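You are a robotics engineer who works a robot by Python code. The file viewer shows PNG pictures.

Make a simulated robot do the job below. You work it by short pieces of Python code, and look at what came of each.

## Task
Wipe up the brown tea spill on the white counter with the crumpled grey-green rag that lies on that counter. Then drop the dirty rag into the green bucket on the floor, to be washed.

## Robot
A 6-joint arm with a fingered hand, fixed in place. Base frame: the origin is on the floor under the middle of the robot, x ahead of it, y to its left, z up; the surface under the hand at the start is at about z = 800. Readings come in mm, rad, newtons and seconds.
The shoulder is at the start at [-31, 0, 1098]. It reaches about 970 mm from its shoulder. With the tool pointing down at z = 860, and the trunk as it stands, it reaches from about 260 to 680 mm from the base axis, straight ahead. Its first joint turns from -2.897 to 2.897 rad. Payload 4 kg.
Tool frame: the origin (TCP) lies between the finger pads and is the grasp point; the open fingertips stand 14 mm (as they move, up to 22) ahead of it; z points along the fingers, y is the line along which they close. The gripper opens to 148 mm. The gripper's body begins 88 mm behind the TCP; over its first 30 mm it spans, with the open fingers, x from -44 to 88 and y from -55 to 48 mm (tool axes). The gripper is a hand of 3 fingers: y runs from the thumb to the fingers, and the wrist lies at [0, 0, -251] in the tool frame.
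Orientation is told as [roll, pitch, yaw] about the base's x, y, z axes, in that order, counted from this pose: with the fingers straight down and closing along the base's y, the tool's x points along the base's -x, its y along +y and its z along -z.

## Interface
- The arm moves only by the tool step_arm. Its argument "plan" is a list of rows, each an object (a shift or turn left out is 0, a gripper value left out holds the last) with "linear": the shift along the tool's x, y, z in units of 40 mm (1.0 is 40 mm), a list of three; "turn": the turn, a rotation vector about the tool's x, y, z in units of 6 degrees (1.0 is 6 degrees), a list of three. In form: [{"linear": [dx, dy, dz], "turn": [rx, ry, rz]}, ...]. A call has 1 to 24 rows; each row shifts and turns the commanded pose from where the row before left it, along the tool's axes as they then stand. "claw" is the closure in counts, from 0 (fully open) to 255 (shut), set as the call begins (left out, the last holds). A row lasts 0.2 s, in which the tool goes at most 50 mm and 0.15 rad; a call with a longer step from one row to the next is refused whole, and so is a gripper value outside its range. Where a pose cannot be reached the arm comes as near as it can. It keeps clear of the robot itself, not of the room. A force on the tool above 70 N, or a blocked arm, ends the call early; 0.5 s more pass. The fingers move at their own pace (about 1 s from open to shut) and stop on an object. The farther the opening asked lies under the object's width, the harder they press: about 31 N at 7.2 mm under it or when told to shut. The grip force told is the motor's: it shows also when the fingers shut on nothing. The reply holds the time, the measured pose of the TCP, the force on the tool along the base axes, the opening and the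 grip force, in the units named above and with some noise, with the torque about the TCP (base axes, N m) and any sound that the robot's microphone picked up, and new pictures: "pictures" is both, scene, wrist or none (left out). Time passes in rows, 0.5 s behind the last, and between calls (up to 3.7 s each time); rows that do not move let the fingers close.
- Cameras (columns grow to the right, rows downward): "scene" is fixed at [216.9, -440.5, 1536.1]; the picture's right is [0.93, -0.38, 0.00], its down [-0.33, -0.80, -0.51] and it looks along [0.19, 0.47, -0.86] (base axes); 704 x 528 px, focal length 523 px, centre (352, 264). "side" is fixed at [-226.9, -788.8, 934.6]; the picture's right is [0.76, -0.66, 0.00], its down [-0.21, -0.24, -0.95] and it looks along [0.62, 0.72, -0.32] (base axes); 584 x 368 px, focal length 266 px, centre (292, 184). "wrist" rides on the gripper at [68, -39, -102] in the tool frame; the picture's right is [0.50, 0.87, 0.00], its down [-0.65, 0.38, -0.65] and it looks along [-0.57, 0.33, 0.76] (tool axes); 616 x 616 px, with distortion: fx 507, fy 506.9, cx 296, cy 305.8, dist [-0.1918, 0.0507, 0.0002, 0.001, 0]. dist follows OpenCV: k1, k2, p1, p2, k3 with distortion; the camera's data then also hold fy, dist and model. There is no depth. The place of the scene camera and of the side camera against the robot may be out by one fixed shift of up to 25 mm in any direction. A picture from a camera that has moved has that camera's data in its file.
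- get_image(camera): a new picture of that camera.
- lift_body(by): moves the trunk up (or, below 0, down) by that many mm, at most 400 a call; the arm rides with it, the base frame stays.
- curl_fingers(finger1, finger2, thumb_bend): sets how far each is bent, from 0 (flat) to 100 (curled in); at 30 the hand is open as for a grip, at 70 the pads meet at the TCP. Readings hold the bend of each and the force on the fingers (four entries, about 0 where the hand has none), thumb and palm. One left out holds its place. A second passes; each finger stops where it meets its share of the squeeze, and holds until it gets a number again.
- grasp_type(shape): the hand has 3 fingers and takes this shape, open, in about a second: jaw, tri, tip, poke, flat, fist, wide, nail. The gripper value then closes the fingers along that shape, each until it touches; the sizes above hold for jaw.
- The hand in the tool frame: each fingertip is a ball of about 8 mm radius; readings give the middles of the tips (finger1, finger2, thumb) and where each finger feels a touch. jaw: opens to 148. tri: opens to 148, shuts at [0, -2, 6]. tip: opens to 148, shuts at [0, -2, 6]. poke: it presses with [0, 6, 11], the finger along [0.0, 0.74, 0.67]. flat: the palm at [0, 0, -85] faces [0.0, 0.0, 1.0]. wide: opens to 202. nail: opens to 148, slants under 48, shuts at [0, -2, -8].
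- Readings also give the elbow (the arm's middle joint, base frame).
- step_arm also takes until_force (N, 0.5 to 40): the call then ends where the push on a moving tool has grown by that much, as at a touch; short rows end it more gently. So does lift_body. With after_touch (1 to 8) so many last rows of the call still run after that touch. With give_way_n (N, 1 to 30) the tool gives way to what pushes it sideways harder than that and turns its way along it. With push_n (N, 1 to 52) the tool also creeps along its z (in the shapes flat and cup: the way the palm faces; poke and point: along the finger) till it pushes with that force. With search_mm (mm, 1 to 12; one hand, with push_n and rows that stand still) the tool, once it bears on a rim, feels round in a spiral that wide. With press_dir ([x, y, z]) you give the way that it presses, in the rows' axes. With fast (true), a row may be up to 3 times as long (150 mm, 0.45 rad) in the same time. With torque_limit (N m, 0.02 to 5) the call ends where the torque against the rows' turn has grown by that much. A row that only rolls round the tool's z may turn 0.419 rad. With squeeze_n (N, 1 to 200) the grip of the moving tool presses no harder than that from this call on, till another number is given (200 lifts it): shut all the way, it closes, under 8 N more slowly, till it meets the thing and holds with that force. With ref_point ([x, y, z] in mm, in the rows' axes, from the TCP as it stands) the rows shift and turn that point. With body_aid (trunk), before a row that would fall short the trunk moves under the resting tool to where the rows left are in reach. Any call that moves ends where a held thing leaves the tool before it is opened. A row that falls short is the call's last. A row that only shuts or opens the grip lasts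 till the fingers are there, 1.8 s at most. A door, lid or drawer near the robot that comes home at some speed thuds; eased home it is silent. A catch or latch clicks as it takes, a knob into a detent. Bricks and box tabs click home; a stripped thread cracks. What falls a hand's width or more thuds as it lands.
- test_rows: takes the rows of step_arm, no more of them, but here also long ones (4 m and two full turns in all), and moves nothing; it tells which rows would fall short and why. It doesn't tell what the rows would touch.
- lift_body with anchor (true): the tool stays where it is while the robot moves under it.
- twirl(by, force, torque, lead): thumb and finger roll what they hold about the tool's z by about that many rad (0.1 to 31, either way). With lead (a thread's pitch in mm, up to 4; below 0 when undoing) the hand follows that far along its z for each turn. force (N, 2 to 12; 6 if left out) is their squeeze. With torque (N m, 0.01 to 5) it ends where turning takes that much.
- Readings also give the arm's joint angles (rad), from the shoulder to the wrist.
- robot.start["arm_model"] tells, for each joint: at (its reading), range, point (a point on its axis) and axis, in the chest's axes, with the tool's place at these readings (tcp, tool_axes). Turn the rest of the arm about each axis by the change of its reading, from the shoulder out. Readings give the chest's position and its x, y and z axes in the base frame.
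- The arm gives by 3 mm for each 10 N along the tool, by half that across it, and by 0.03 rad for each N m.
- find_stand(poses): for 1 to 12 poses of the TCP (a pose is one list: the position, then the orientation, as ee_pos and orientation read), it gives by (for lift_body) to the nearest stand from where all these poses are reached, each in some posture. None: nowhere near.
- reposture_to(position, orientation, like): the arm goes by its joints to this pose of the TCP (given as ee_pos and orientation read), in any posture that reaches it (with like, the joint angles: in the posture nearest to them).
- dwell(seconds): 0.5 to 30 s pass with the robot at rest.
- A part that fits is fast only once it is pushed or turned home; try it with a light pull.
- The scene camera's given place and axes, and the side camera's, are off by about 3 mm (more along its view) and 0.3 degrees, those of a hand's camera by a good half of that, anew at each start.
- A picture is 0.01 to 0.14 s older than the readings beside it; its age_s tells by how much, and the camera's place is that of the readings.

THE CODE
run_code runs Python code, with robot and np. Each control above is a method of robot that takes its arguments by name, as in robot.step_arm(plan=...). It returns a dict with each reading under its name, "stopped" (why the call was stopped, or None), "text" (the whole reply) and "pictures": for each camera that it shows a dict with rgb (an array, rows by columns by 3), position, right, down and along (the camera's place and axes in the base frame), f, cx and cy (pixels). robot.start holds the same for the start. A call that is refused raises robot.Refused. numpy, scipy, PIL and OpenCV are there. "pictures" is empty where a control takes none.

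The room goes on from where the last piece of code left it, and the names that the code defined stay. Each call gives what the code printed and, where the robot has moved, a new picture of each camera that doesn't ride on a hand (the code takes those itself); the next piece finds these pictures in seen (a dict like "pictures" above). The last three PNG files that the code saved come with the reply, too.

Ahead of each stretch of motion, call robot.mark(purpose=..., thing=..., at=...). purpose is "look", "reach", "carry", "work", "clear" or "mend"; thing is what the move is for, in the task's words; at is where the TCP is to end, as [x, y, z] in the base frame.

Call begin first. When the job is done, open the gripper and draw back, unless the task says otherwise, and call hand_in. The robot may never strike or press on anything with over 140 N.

Request:
begin()

```text
The code runs in /workdir/runs/start0.
time_s: 0.0
ee_pos: [474.0, 155.1, 1010.0]
orientation: [0.0, 0.0, 0.001]
ft_force: [-0.1, -0.1, -0.7]
ft_torque: [-0.04, -0.01, 0.0]
grip_width: 148.0
finger_force: 0.0
shape: jaw
bend: [30.0, 30.0, 30.0]
finger forces: [0.0, 0.0, 0.0, 0.1, 0.1, 0.0]
fingertips: [[71.1, 41.1, 6.2], [-70.9, 41.2, 6.4], [0.5, -80.9, 5.2]]
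joint angles: [-0.316, 0.354, 0.0, 1.616, -0.056, 1.025, -1.229]
elbow: [177.9, 52.3, 1408.9]
trunk travel left (down, up): [-250.0, 67.0]
chest position: [-60.8, 0.2, 1102.3]
chest axes: [[0.988, 0.0004, -0.1541], [-0.0004, 1.0, 0.0], [0.1541, 0.0001, 0.988]]
at 0 s; pictures: scene, side
```

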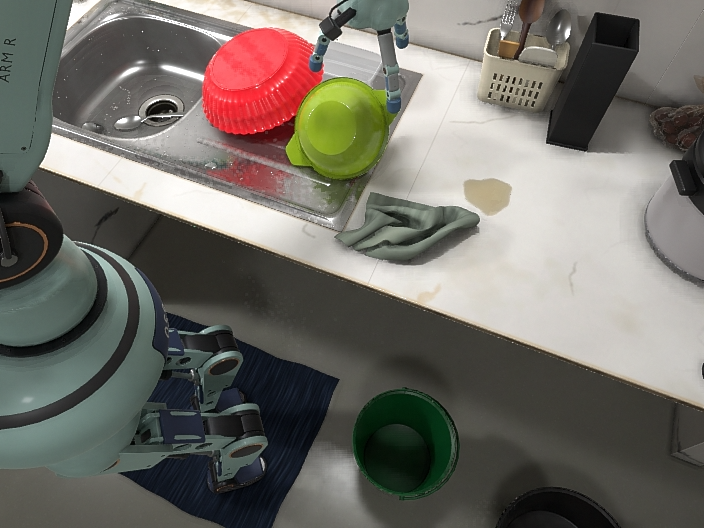

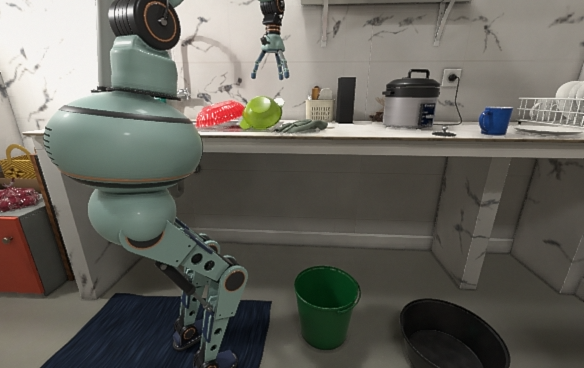

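```python
from PIL import Image
import cv2, json
print(robot.start.keys())
print(robot.start['arm_model'])
S={}
for c in ['scene','side','wrist']:
    r=robot.get_image(camera=c)
    p=r['pictures'][c]
    S[c]=p
    print(c,{k:v for k,v in p.items() if k!='rgb'})
im=Image.fromarray(S['scene']['rgb'])
im.crop((310,140,550,320)).resize((1200,900),Image.BICUBIC).save('a.png')
Image.fromarray(S['side']['rgb']).resize((1752,1104),Image.BICUBIC).save('b.png')
Image.fromarray(S['wrist']['rgb']).save('c.png')
```

```text
dict_keys(['stopped', 'text', 'time_s', 'ee_pos', 'orientation', 'ft_force', 'ft_torque', 'grip_width', 'finger_force', 'shape', 'bend', 'finger forces', 'fingertips', 'joint angles', 'elbow', 'trunk travel left (down, up)', 'chest position', 'chest axes', 'pictures', 'arm_model'])
{'at': [-0.31625, 0.35483, 0.0, 1.61565, -0.0562, 1.02451, -1.22924], 'range': [[-2.86234, 2.86234], [-1.46608, 2.05949], [0.0, 0.0], [0.03491, 2.56563], [-2.86234, 2.86234], [-2.00713, 2.00713], [-3.00197, 3.00197]], 'point': [[30.0, 0.0, -167.5], [30.0, 0.0, 0.0], [67.1, 12.1, 105.3], [187.5, 51.5, 337.9], [298.4, 87.8, 329.9], [504.1, 155.1, 238.5], [515.0, 155.1, 169.3]], 'axis': [[0.0, 0.0, -1.0], [-0.311, 0.9504, 0.0], [0.0, 0.0, 0.0], [-0.311, 0.9504, 0.0], [0.8756, 0.2865, -0.389], [-0.3312, 0.9421, -0.0517], [0.1544, 0.0, -0.988]], 'slides': [False, False, False, False, False, False, False], 'tcp': [542.8, 155.1, -9.2], 'tool_axes': [[-0.988, -0.0004, -0.1544], [-0.0004, 1.0, 0.0], [0.1544, 0.0, -0.988]]}
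scene {'position': array([ 216.9, -440.5, 1536.1]), 'right': array([ 0.9254, -0.3791,  0.    ]), 'down': array([-0.3257, -0.795 , -0.5118]), 'along': array([ 0.194 ,  0.4736, -0.8591]), 'f': 522.8, 'cx': 352.0, 'cy': 264.0, 'age_s': 0.025}
side {'position': array([-226.9, -788.8,  934.6]), 'right': array([ 0.755 , -0.6558,  0.    ]), 'down': array([-0.2072, -0.2386, -0.9488]), 'along': array([ 0.6222,  0.7163, -0.316 ]), 'f': 265.7, 'cx': 292.0, 'cy': 184.0, 'age_s': 0.041}
wrist {'position': array([ 406.9,  116.4, 1113.2]), 'right': array([-0.5007,  0.8656,  0.0017]), 'down': array([0.6549, 0.3775, 0.6547]), 'along': array([ 0.5661,  0.3289, -0.7559]), 'f': 507.0, 'cx': 296.0, 'cy': 305.8, 'fy': 506.9, 'dist': array([-0.1918,  0.0507,  0.0002,  0.001 ,  0.    ]), 'model': 'radial', 'age_s': 0.027}
at 0 s; pictures: a.png, b.png, c.png
```

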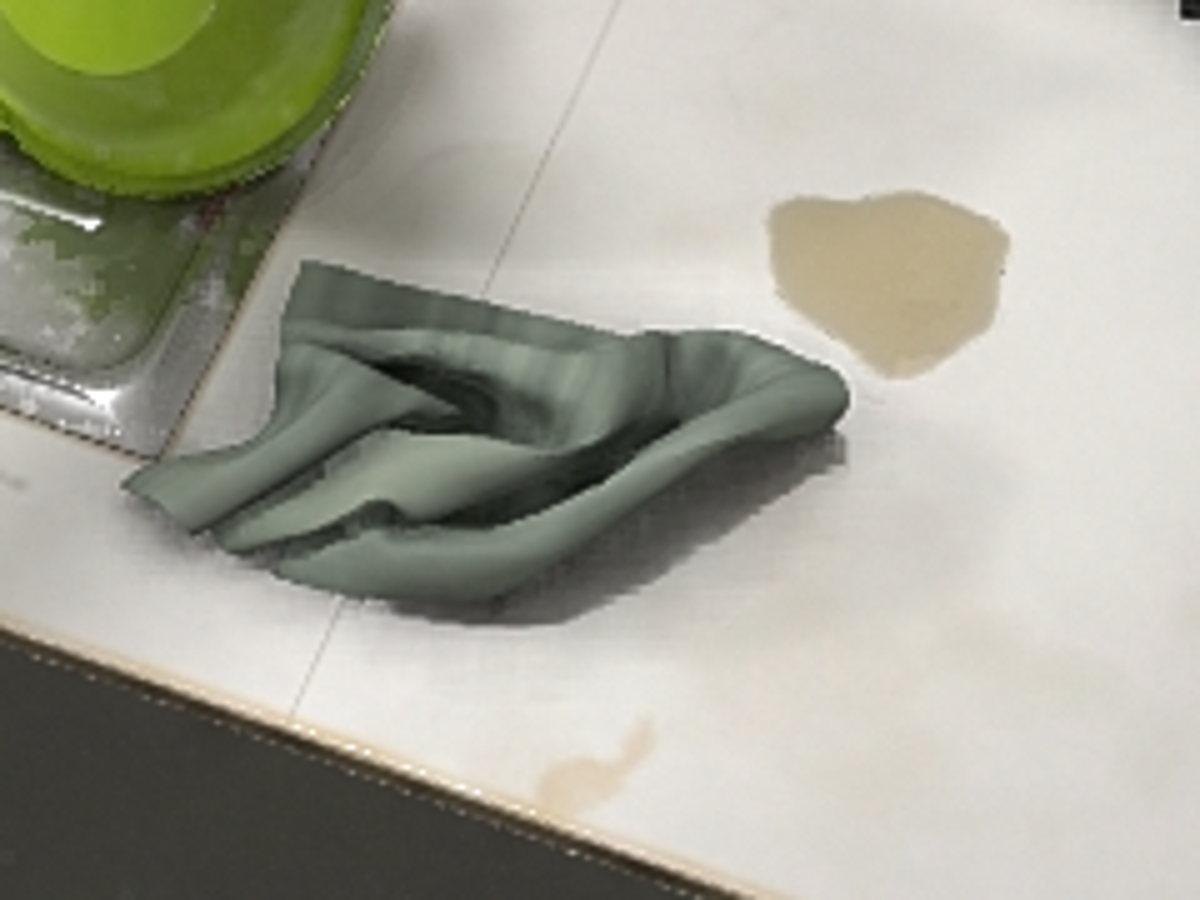

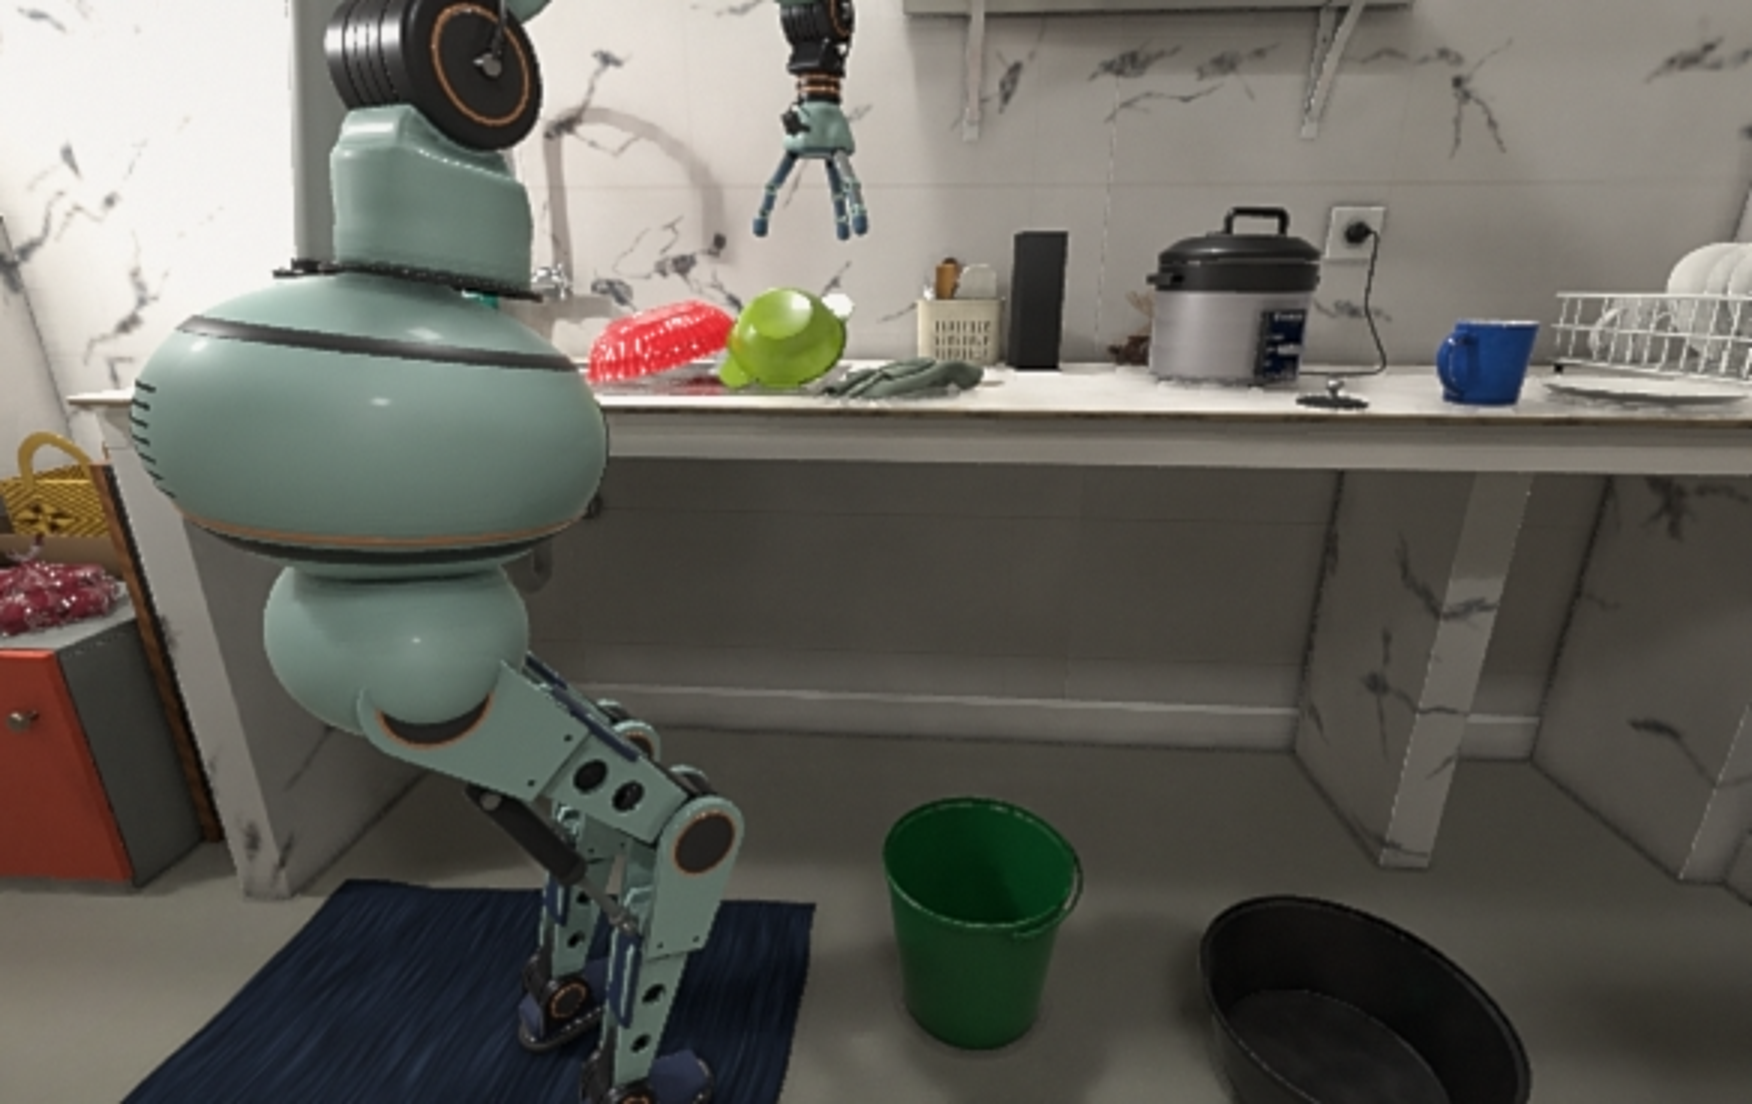

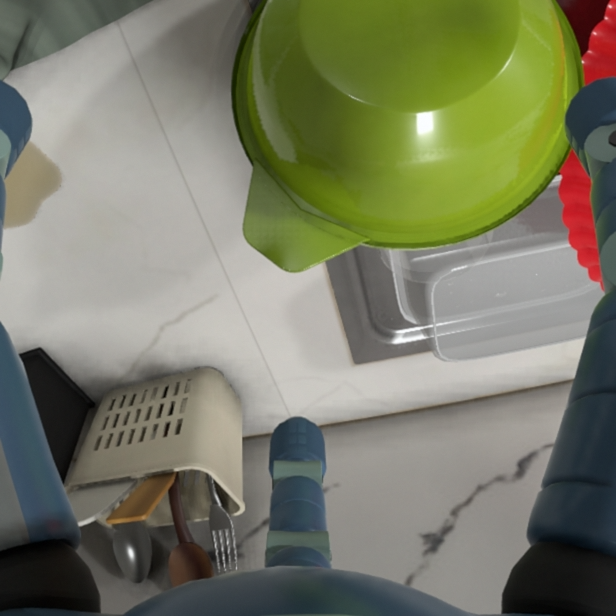

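```python
from scipy.spatial.transform import Rotation as Rot
def ray(p,u,v):
    if 'dist' in p and p['dist'] is not None:
        K=np.array([[p['f'],0,p['cx']],[0,p.get('fy',p['f']),p['cy']],[0,0,1.]])
        x,y=cv2.undistortPointsIter(np.array([[[u,v]]],float),K,np.array(p['dist'],float),None,None,(cv2.TERM_CRITERIA_COUNT|cv2.TERM_CRITERIA_EPS,100,1e-9))[0,0]
    else:
        x=(u-p['cx'])/p['f'];y=(v-p['cy'])/p['f']
    d=np.array(p['along'])+x*np.array(p['right'])+y*np.array(p['down'])
    return np.array(p['position'],float),d/np.linalg.norm(d)
def onz(p,u,v,z):
    o,d=ray(p,u,v);return o+d*(z-o[2])/d[2]
def proj(p,X):
    X=np.array(X,float)-p['position']
    x=X@p['right']/(X@p['along']);y=X@p['down']/(X@p['along'])
    if 'dist' in p and p['dist'] is not None:
        k=p['dist'];r2=x*x+y*y;s=1+k[0]*r2+k[1]*r2*r2
        x,y=x*s+2*k[2]*x*y+k[3]*(r2+2*x*x),y*s+k[2]*(r2+2*y*y)+2*k[3]*x*y
    return np.array([p['cx']+p['f']*x,p['cy']+p.get('fy',p['f'])*y])
def tri(*obs):
    A=np.zeros((3,3));b=np.zeros(3);rs=[]
    for p,u,v in obs:
        o,d=ray(p,u,v);M=np.eye(3)-np.outer(d,d);A+=M;b+=M@o;rs.append((o,M))
    X=np.linalg.solve(A,b)
    return X,[round(float(np.linalg.norm(M@(X-o))),1) for o,M in rs]
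R0=np.diag([-1.,1,-1])
def Rof(o): return Rot.from_euler('xyz',o).as_matrix()@R0
def oof(R): return Rot.from_matrix(R@R0.T).as_euler('xyz')
np.set_printoptions(precision=1,suppress=True)
st=robot.start
R=Rof(st['orientation'])
for t in st['fingertips']:
    X=np.array(st['ee_pos'])+R@np.array(t)
    print(X,proj(S['scene'],X),proj(S['side'],X),proj(S['wrist'],X))
sc=S['scene']
def cz(u,v,z=800): return onz(sc,310+u/5-0.5,140+v/5-0.5,z)
print('spill',[cz(*q) for q in [(770,210),(910,190),(1010,240),(990,325),(900,378),(780,295),(890,275)]])
print('rag',[cz(*q) for q in [(305,262),(125,487),(200,532),(280,575),(480,600),(848,400),(730,332),(620,335)]])
print('edge',cz(0,620),cz(780,895),onz(sc,700,408,800),onz(sc,40,167,800))
print('wrist spill',onz(S['wrist'],62,178,800),onz(S['wrist'],33,143,800),onz(S['wrist'],30,222,800))
print('sink corner',onz(S['wrist'],355,364,800),onz(sc,422,74,800))
Image.fromarray(S['scene']['rgb']).crop((280,0,440,130)).resize((1280,1040),Image.BICUBIC).save('a.png')
Image.fromarray(S['side']['rgb']).crop((230,30,370,150)).resize((1120,960),Image.BICUBIC).save('b.png')
Image.fromarray(S['scene']['rgb']).crop((330,370,490,520)).resize((1120,1050),Image.BICUBIC).save('c.png')
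```

```text
[ 402.9  196.1 1003.8] [306.4  70.5] [249.9  77.5] [600.4 116.3]
[ 544.9  196.4 1003.6] [391.4  47.6] [277.5  78.9] [295.9 436.2]
[ 473.6   74.2 1004.8] [381.6 110. ] [282.4  76.5] [ -6.3 119.3]
spill [array([635.6,  49.6, 800. ]), array([687.2,  38.5, 800. ]), array([708.7,   4.7, 800. ]), array([682.3, -25.7, 800. ]), array([641.4, -33.8, 800. ]), array([620.3,  14. , 800. ]), array([660.9,   7.1, 800. ])]
rag [array([470.5,  91.4, 800. ]), array([376. ,  25.9, 800. ]), array([392.6,  -0.5, 800. ]), array([410.8, -26.2, 800. ]), array([468. , -60.1, 800. ]), array([620.1, -35.1, 800. ]), array([596.2,   6.3, 800. ]), array([559.9,  19.7, 800. ])]
edge [319.   -7.4 800. ] [ 508.1 -191.7  800. ] [ 747.1 -438.8  800. ] [-70.  375.8 800. ]
wrist spill [620.8  50.7 800. ] [604.1  24.7 800. ] [669.3  36.8 800. ]
sink corner [675.4 334.5 800. ] [694.  337.9 800. ]
at 0 s; pictures: a.png, b.png, c.png
```

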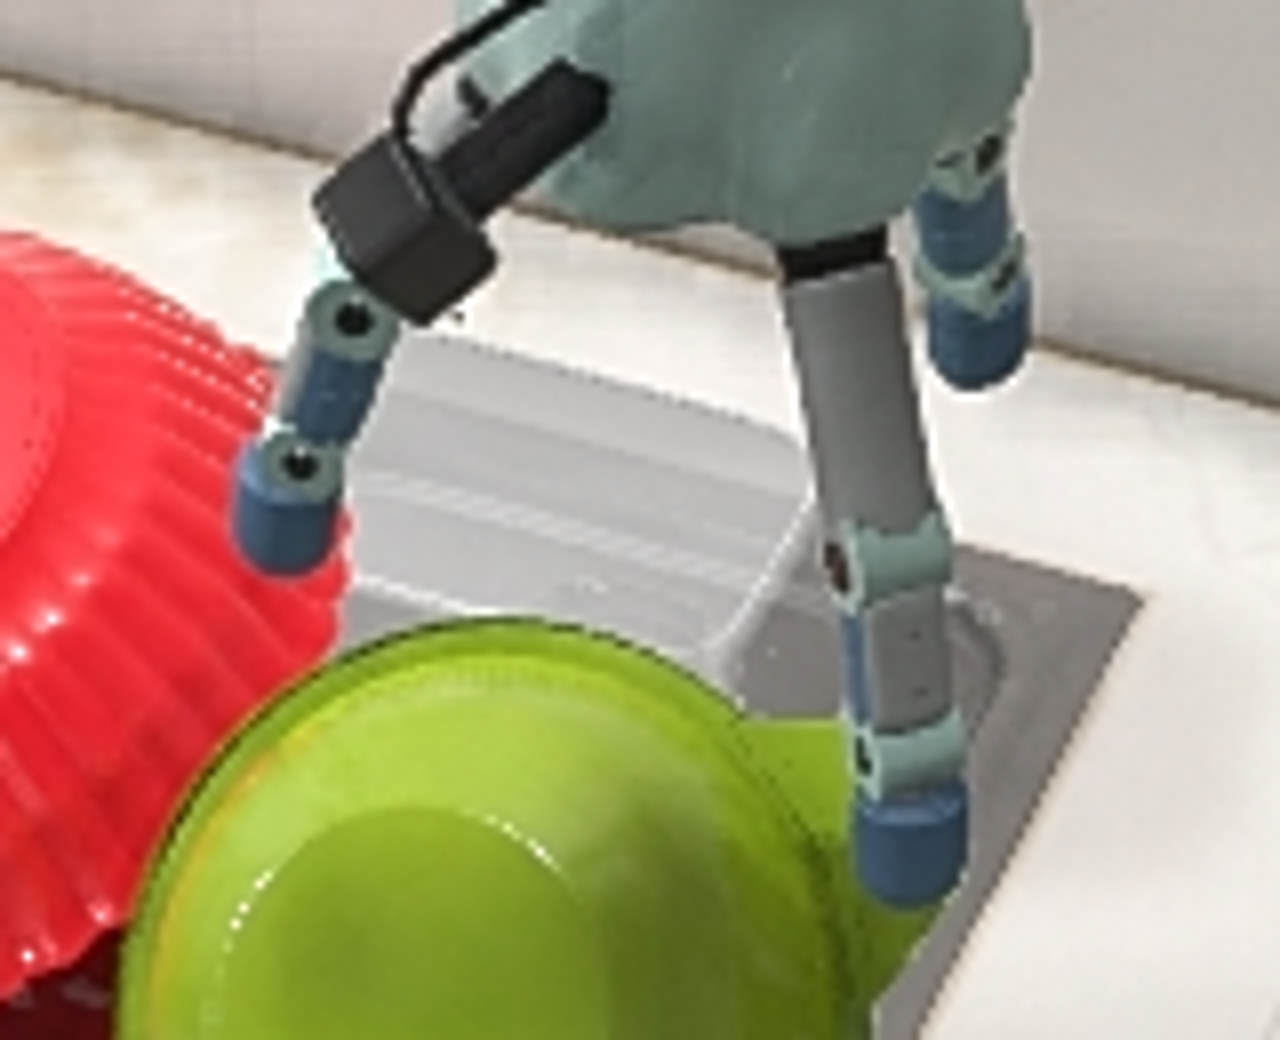

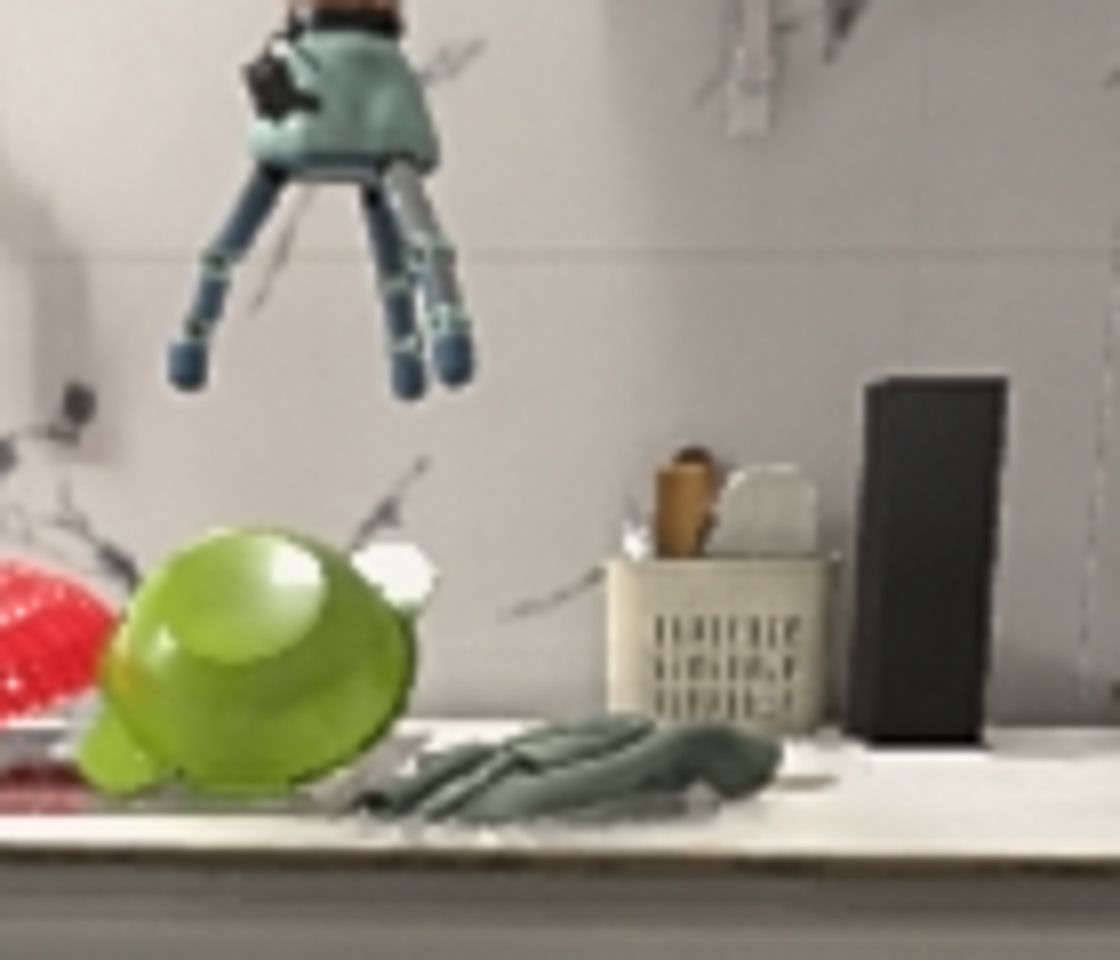

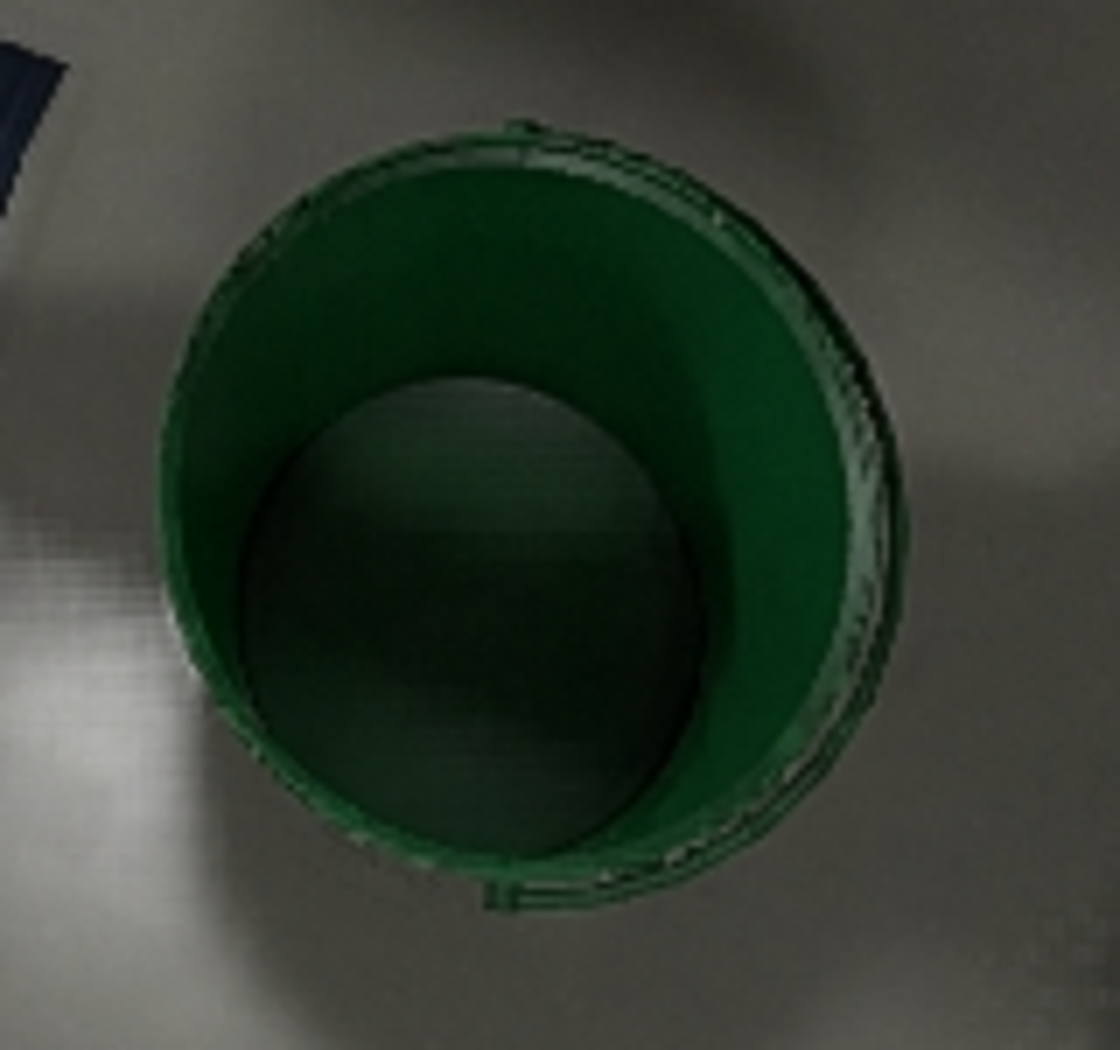

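```python
from scipy.optimize import least_squares
tips=[np.array(st['ee_pos'])+R@np.array(t) for t in st['fingertips']]
o_sc=[(280+283/8-.5,538/8-.5),(280+973/8-.5,350/8-.5),(280+908/8-.5,865/8-.5)]
o_sd=[(230+187/8-.5,30+372/8-.5),(230+408/8-.5,30+383/8-.5),(230+455/8-.5,30+368/8-.5)]
def sh(p,s):
    q=dict(p);q['position']=np.array(p['position'])+s;return q
def res(s):
    r=[]
    for X,a,b in zip(tips,o_sc,o_sd):
        r+=list(proj(sh(S['scene'],s),X)-a)+list(proj(sh(S['side'],s),X)-b)
    return r
f=least_squares(res,[0,0,0]);print(f.x,np.array(res(f.x)))
SH=f.x
sc=sh(S['scene'],SH);sd=sh(S['side'],SH)
print('sink corner',tri((S['wrist'],355,364),(sc,280+1142/8-.5,594/8-.5)))
print('spill corner',tri((S['wrist'],62,178),(sc,310+772/5-.5,140+207/5-.5)))
print('rag tip',tri((sd,230+783/8-.5,30+752/8-.5),(sc,310+848/5-.5,140+398/5-.5)))
print('spill',[cz(*q) for q in [(770,210),(910,190),(1010,240),(990,325),(900,378),(780,295),(890,275)]])
print('rag',[cz(*q) for q in [(305,262),(125,487),(200,532),(280,575),(480,600),(848,400),(730,332),(620,335)]])
print('edge',cz(0,620),cz(780,895),onz(sc,700,408,800),onz(sc,40,167,800))
# bucket rim
rim_sc=[(330+u/7-.5,370+v/7-.5) for u,v in [(160,500),(200,330),(330,180),(500,132),(700,205),(830,340),(885,520),(850,690),(720,835),(540,880),(360,835),(220,710)]]
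rim_sd=[(u/3-.5,v/3-.5) for u,v in [(884,850),(910,812),(970,798),(1040,818),(1076,870),(1055,912),(1000,927),(925,905)]]
def rb(q):
    r=[]
    for p,L in ((sc,rim_sc),(sd,rim_sd)):
        for u,v in L:
            X=onz(p,u,v,q[2]);r.append(np.hypot(X[0]-q[0],X[1]-q[1])-q[3])
    return r
fb=least_squares(rb,[400,-300,270,130]);print('bucket',fb.x,np.array(rb(fb.x)))
print('bottom',onz(sc,330+472/7,370+615/7,5))
# top view
def top(p,z,x0,x1,y0,y1,s=2):
    xs=np.arange(x1,x0,-1/s);ys=np.arange(y1,y0,-1/s)
    Y,X=np.meshgrid(ys,xs)
    P=np.stack([X,Y,np.full_like(X,z)],-1)-p['position']
    w=P@p['along'];x=P@p['right']/w;y=P@p['down']/w
    if p.get('dist') is not None:
        k=p['dist'];r2=x*x+y*y;ss=1+k[0]*r2+k[1]*r2*r2;x=x*ss;y=y*ss
    u=p['cx']+p['f']*x;v=p['cy']+p['f']*y
    u[w<0]=-100
    im=cv2.remap(p['rgb'],u.astype('f4'),v.astype('f4'),cv2.INTER_CUBIC)
    im=np.ascontiguousarray(im)
    for xx in range(int(np.ceil(x0/50)*50),x1,50):
        r=int((x1-xx)*s);cv2.line(im,(0,r),(12,r),(0,0,255),1);cv2.putText(im,str(xx),(14,r+4),0,0.45,(0,0,255),1)
        for yy in range(int(np.ceil(y0/50)*50),y1,50):
            c=int((y1-yy)*s);cv2.drawMarker(im,(c,r),(0,0,255),0,7,1)
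    for yy in range(int(np.ceil(y0/50)*50),y1,50):
        c=int((y1-yy)*s);cv2.putText(im,str(yy),(c-12,14),0,0.45,(0,0,255),1)
    return im
Image.fromarray(top(sc,800,280,900,-300,300,1.7)).save('a.png')
Image.fromarray(top(sc,830,320,720,-170,180,2.8)).save('b.png')
```

```text
[-13.5   5.7  -6.4] [ 0.9  0.3  0.5 -0.1 -0.1  0.9  0.2  0.  -0.9 -0.9 -0.3 -0.7]
sink corner (array([674.6, 333.7, 802.3]), [1.0, 1.0])
spill corner (array([619.3,  51.1, 801.6]), [0.3, 0.3])
rag tip (array([592.7, -43.5, 820.1]), [0.2, 0.2])
spill [array([618.5,  51. , 800. ]), array([669.7,  40.1, 800. ]), array([691. ,   6.5, 800. ]), array([664.8, -23.6, 800. ]), array([624.3, -31.6, 800. ]), array([603.4,  15.8, 800. ]), array([643.6,   8.9, 800. ])]
rag [array([454.8,  92.5, 800. ]), array([361.1,  27.5, 800. ]), array([377.6,   1.4, 800. ]), array([395.6, -24.1, 800. ]), array([452.3, -57.7, 800. ]), array([603.1, -33. , 800. ]), array([579.5,   8.1, 800. ]), array([543.5,  21.4, 800. ])]
edge [304.6  -5.5 800. ] [ 492.1 -188.2  800. ] [ 729.  -433.2  800. ] [-81.  374.4 800. ]
bucket [ 425.3 -221.2  227.9  123.8] [-0.3 -1.4  1.4  2.5 -1.8  0.   2.3  2.4  2.  -0.2  0.3  1.7  2.1  2.
 -1.7 -4.1 -2.7  1.8 -0.2 -6.2]
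bottom [ 426.8 -222.8    5. ]
at 0 s; pictures: a.png, b.png
```

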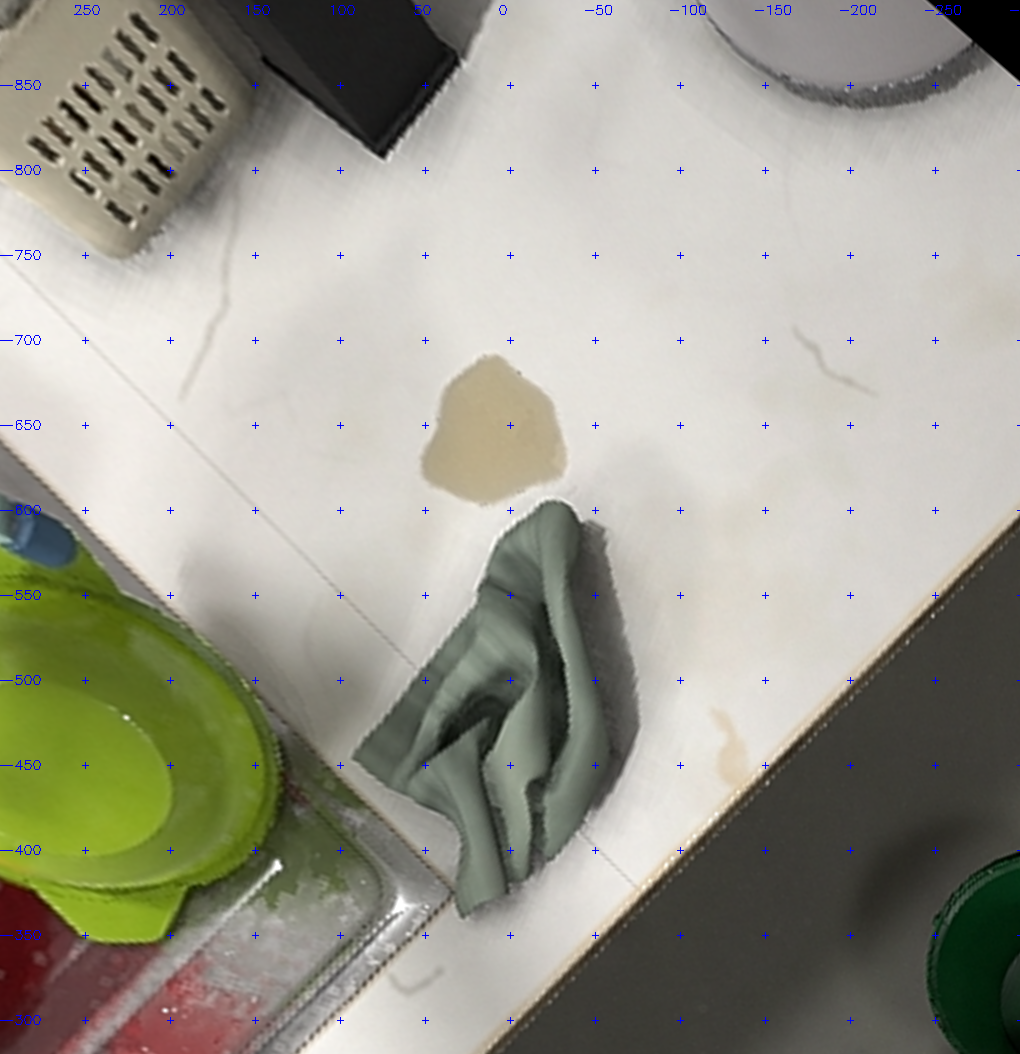

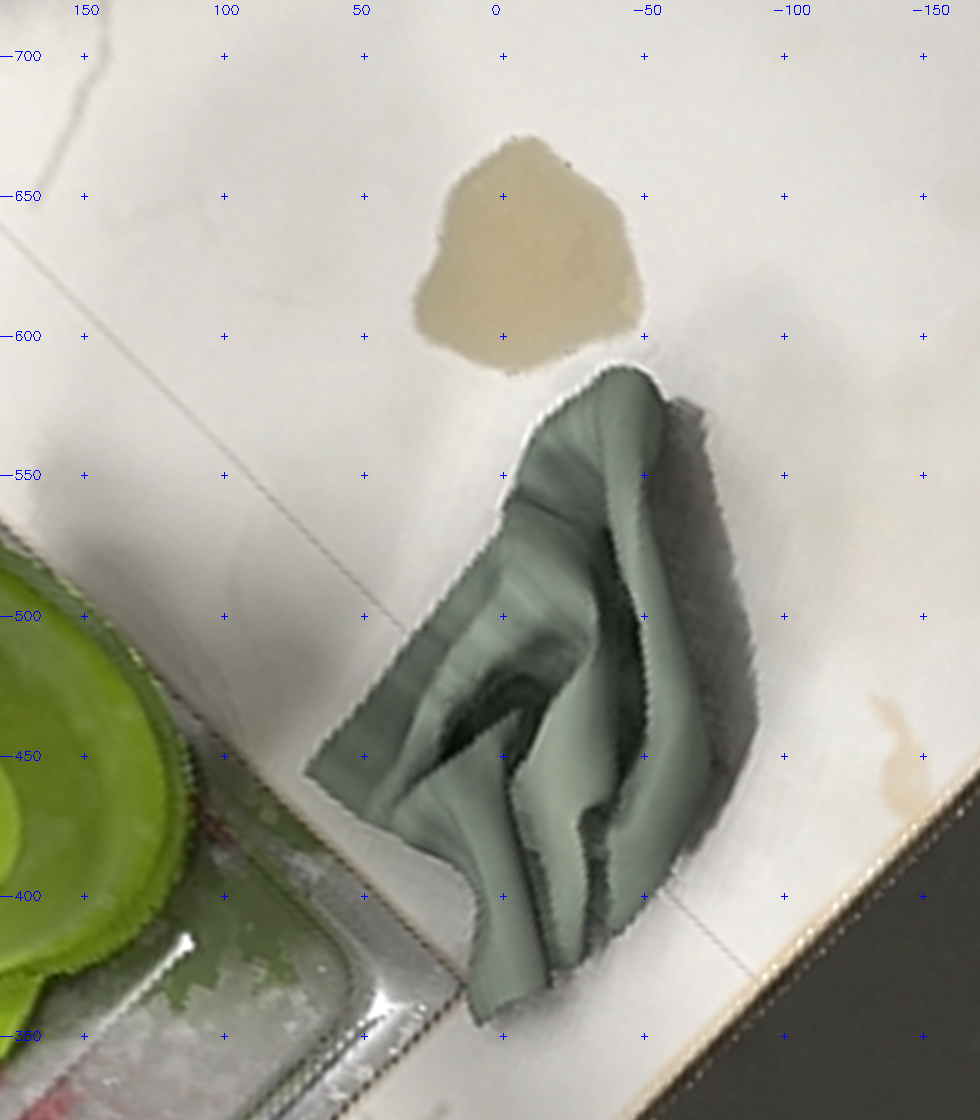

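```python
last=robot.start
def pose(r=None):
    r=r or last
    return np.array(r['ee_pos'],float),Rof(r['orientation'])
def rows_from(p,Rm,poses):
    rows=[]
    for q,Q in poses:
        d=Rm.T@(np.array(q)-p)/40
        t=Rot.from_matrix(Rm.T@Q).as_rotvec()/np.radians(6)
        rows.append({'linear':[float(x) for x in d],'turn':[float(x) for x in t]})
        p=np.array(q,float);Rm=Q
    return rows
def bez(P,n,Ra,Rb,ease=True):
    P=np.array(P,float)
    from math import comb
    m=len(P)-1
    ts=np.linspace(0,1,400)
    C=sum(comb(m,i)*((1-ts)**(m-i)*ts**i)[:,None]*P[i] for i in range(m+1))
    L=np.r_[0,np.cumsum(np.linalg.norm(np.diff(C,axis=0),axis=1))];L/=L[-1]
    rv=Rot.from_matrix(Rb@Ra.T).as_rotvec()
    out=[]
    for k in range(1,n+1):
        s=k/n
        if ease: s=0.35*s+0.65*(3*s*s-2*s**3)
        out.append((np.array([np.interp(s,L,C[:,j]) for j in range(3)]),Rot.from_rotvec(rv*s).as_matrix()@Ra))
    return out
def RR(yaw,pitch=0,az=0):
    # yaw about z, then lean the fingers by pitch toward azimuth az
    a=np.radians(az)
    return Rot.from_rotvec(np.radians(pitch)*np.array([np.sin(a),-np.cos(a),0])).as_matrix()@Rot.from_euler('z',yaw,degrees=True).as_matrix()@R0
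p,Rm=pose()
for pit in (0,8,15):
    t=robot.test_rows(plan=rows_from(p,Rm,[([484,-12,890],RR(-20)),([484,-12,820],RR(-20)),([600,0,820],RR(-20,pit)),([660,0,815],RR(-20,pit)),([690,10,815],RR(-20,pit)),([715,10,815],RR(-20,pit))]))
    print(pit,t['text'])
for pit in (0,15):
  t=robot.test_rows(plan=rows_from(p,Rm,[([484,-12,1000],RR(-20)),([390,-255,1000],RR(-45)),([390,-255,800],RR(-45)),([390,-255,650],RR(-45)),([410,-235,550],RR(-45,pit,45)),([420,-225,480],RR(-45,pit,45)),([420,-225,420],RR(-45,pit,45))]))
  print(pit,t['text'])
print('rag top',tri((sd,230+620/8-.5,30+716/8-.5),(sc,310+600/5-.5,140+400/5-.5)))
print('bowl',tri((sd,230+250/8-.5,30+595/8-.5),(sc,334,123)))
print('apron',[onz(sd,u,v,z) for u,v,z in[(350,137,800),(350,155,720),(350,155,700)]])
```

```text
0 would fall short: row 6 (row 6: the arm is stretched; short by 23.0 mm and 0.0 rad; no clear posture reaches the last pose from here; it does with the tool turned by [0.227, -0.471, 0.0] rad about the base axes; with body_aid the robot looks for a place from which the rows are in reach)
fingertips at the last pose, as now bent (base frame): [[663.0, 73.0, 809.0], [796.0, 24.0, 809.0], [687.0, -67.0, 809.0]]
8 every row is in reach
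fingertips at the last pose, as now bent (base frame): [[664.0, 73.0, 802.0], [796.0, 24.0, 820.0], [689.0, -67.0, 805.0]]
15 every row is in reach
fingertips at the last pose, as now bent (base frame): [[666.0, 73.0, 796.0], [795.0, 24.0, 830.0], [690.0, -67.0, 802.0]]
0 every row is in reach
fingertips at the last pose, as now bent (base frame): [[399.0, -146.0, 414.0], [500.0, -246.0, 414.0], [362.0, -283.0, 414.0]]
15 every row is in reach
fingertips at the last pose, as now bent (base frame): [[399.0, -146.0, 425.0], [500.0, -246.0, 425.0], [365.0, -280.0, 393.0]]
rag top (array([503.8, -21.9, 840.9]), [4.2, 4.2])
bowl (array([423.7, 182. , 895. ]), [0.4, 0.4])
apron [array([ 472.5, -250.5,  800. ]), array([ 553.2, -195.8,  720. ]), array([ 629.5, -139.4,  700. ])]
at 0 s; pictures: scene, side
```

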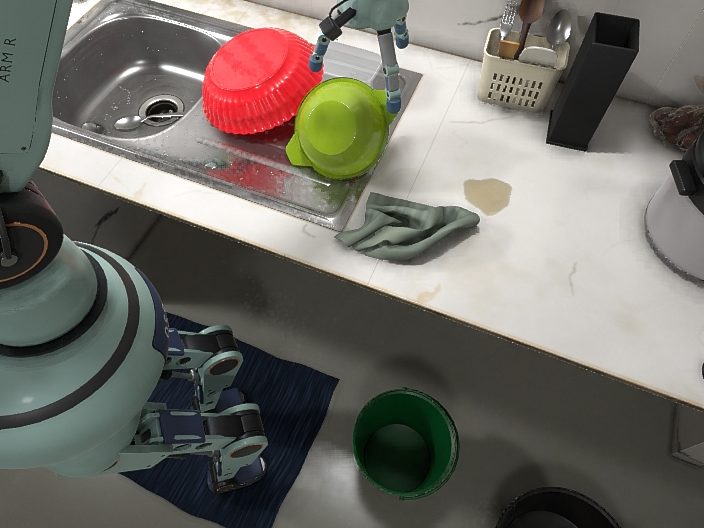

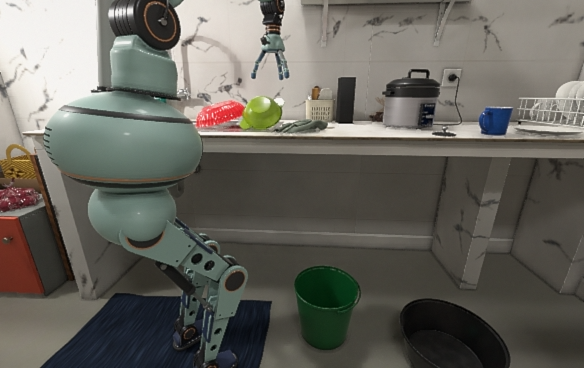

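```python
robot.mark(purpose='reach',thing='crumpled grey-green rag',at=[484,-10,824])
p,Rm=pose()
path=bez([p,[480,20,1010],[484,-10,990],[484,-10,885]],10,Rm,RR(-20))
last=robot.step_arm(plan=rows_from(p,Rm,path),claw=90,pictures='wrist')
print(last['text'])
W1=robot.get_image(camera='wrist')['pictures']['wrist']
Image.fromarray(W1['rgb']).resize((1232,1232),Image.BICUBIC).save('a.png')
Image.fromarray(top(W1,820,320,720,-170,180,2.8)).save('b.png')
```

```text
time_s: 2.5
ee_pos: [483.7, -9.2, 884.6]
orientation: [0.004, 0.004, -0.349]
ft_force: [-0.1, 0.3, 0.7]
ft_torque: [-0.01, -0.01, 0.01]
grip_width: 94.7
finger_force: 0.1
shape: jaw
bend: [44.0, 44.0, 45.0]
finger forces: [0.0, 0.0, 0.0, 0.1, 0.0, 0.0]
fingertips: [[48.8, 28.3, 5.4], [-48.5, 27.3, 7.0], [0.4, -56.3, 5.6]]
joint angles: [0.023, 0.504, 0.0, 1.765, 0.01, 0.719, -1.251]
elbow: [228.9, -4.9, 1370.0]
joints allow a turn about the tool's z of: [4.189, -1.745]
trunk travel left (down, up): [-250.0, 67.0]
chest position: [-60.7, 0.2, 1102.3]
chest axes: [[0.988, 0.0, -0.1542], [0.0, 1.0, 0.0], [0.1542, 0.0, 0.988]]
at 2 s; pictures: scene, side, a.png, b.png
```

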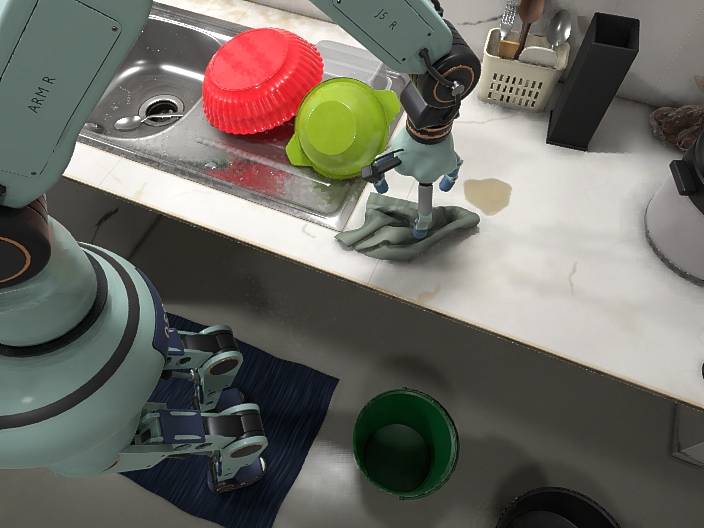

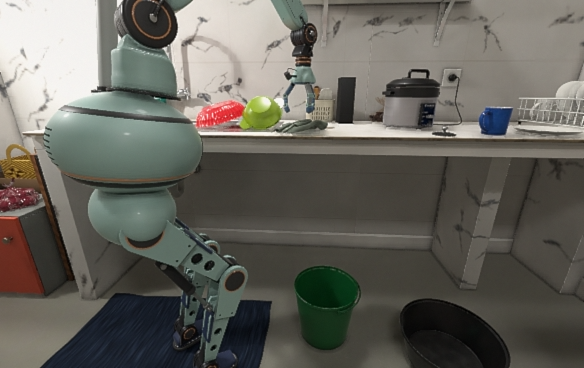

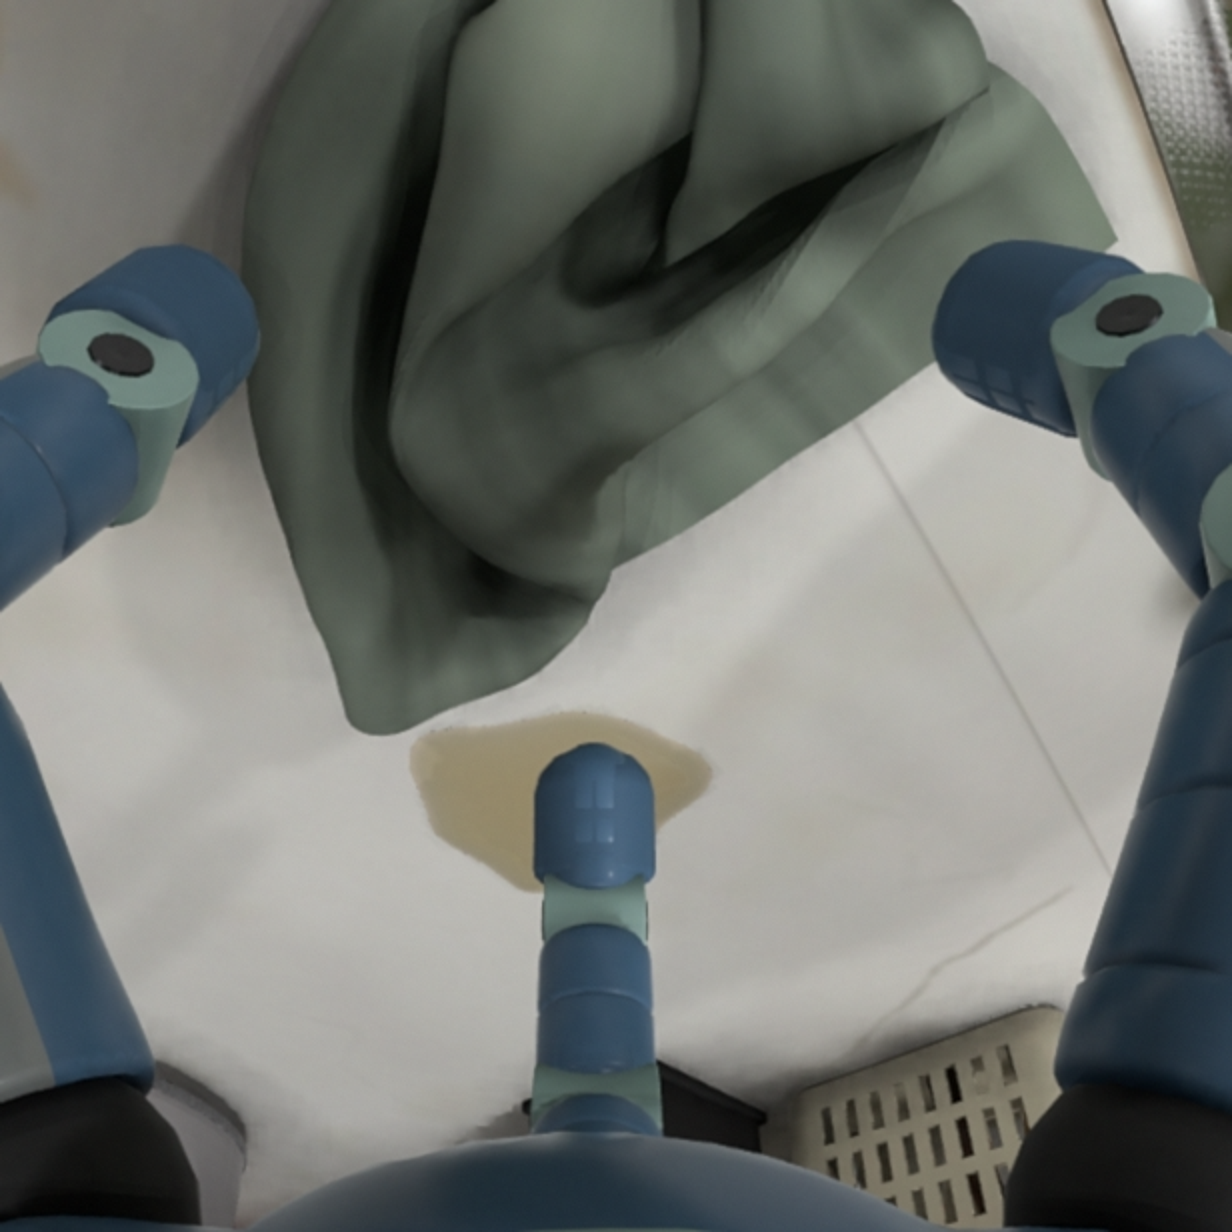

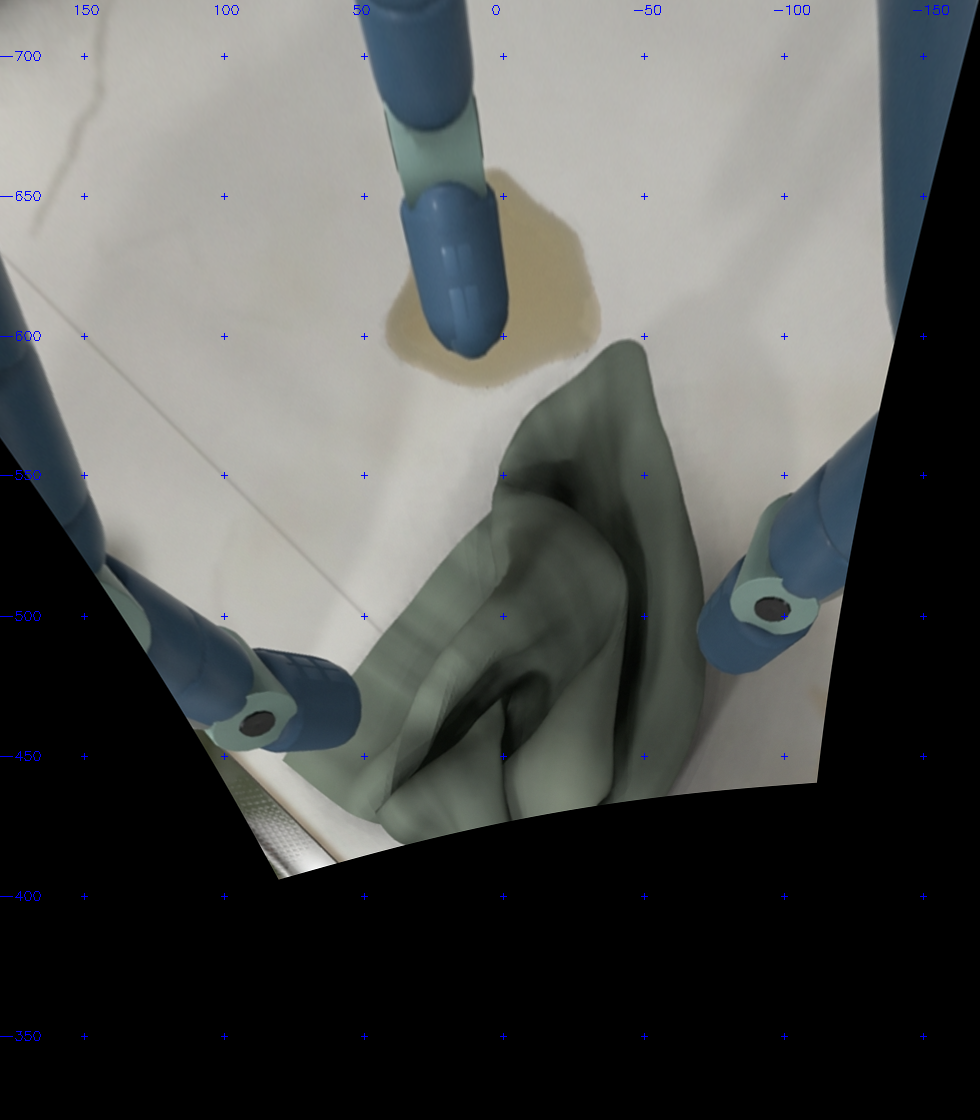

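```python
p,Rm=pose()
path=[(np.array([484-3*min(1,k/3),-9,z]),RR(-20)) for k,z in enumerate([872,860,850,842,835,829,824,820,817,814],1)]
last=robot.step_arm(plan=rows_from(p,Rm,path),until_force=5,pictures='wrist')
print(last['text'])
W2=robot.get_image(camera='wrist')['pictures']['wrist']
Image.fromarray(W2['rgb']).resize((1232,1232),Image.BICUBIC).save('a.png')
def crops():
    a=robot.get_image(camera='scene')['pictures']['scene'];b=robot.get_image(camera='side')['pictures']['side']
    Image.fromarray(a['rgb']).crop((320,110,580,305)).resize((1300,975),Image.BICUBIC).save('b.png')
    Image.fromarray(b['rgb']).crop((250,70,380,150)).resize((1040,640),Image.BICUBIC).save('c.png')
    return sh(a,SH),sh(b,SH)
A,B=crops()
```

```text
time_s: 5.7
ee_pos: [481.1, -9.8, 816.7]
orientation: [-0.004, -0.006, -0.349]
ft_force: [0.8, 0.8, 4.0]
ft_torque: [0.18, 0.15, 0.04]
grip_width: 94.6
finger_force: 0.1
shape: jaw
bend: [44.0, 44.0, 45.0]
finger forces: [0.0, 0.0, 0.1, 0.0, 0.0, 0.0]
fingertips: [[48.0, 26.7, 5.3], [-48.5, 27.3, 7.0], [0.4, -56.3, 5.6]]
joint angles: [0.016, 0.634, 0.0, 1.778, -0.009, 0.572, -1.23]
elbow: [261.3, -4.9, 1335.1]
joints allow a turn about the tool's z of: [4.189, -1.745]
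trunk travel left (down, up): [-250.0, 67.0]
chest position: [-61.0, 0.2, 1102.3]
chest axes: [[0.9881, 0.0, -0.154], [0.0, 1.0, 0.0], [0.154, 0.0, 0.9881]]
at 6 s; pictures: scene, side, a.png, b.png, c.png
```

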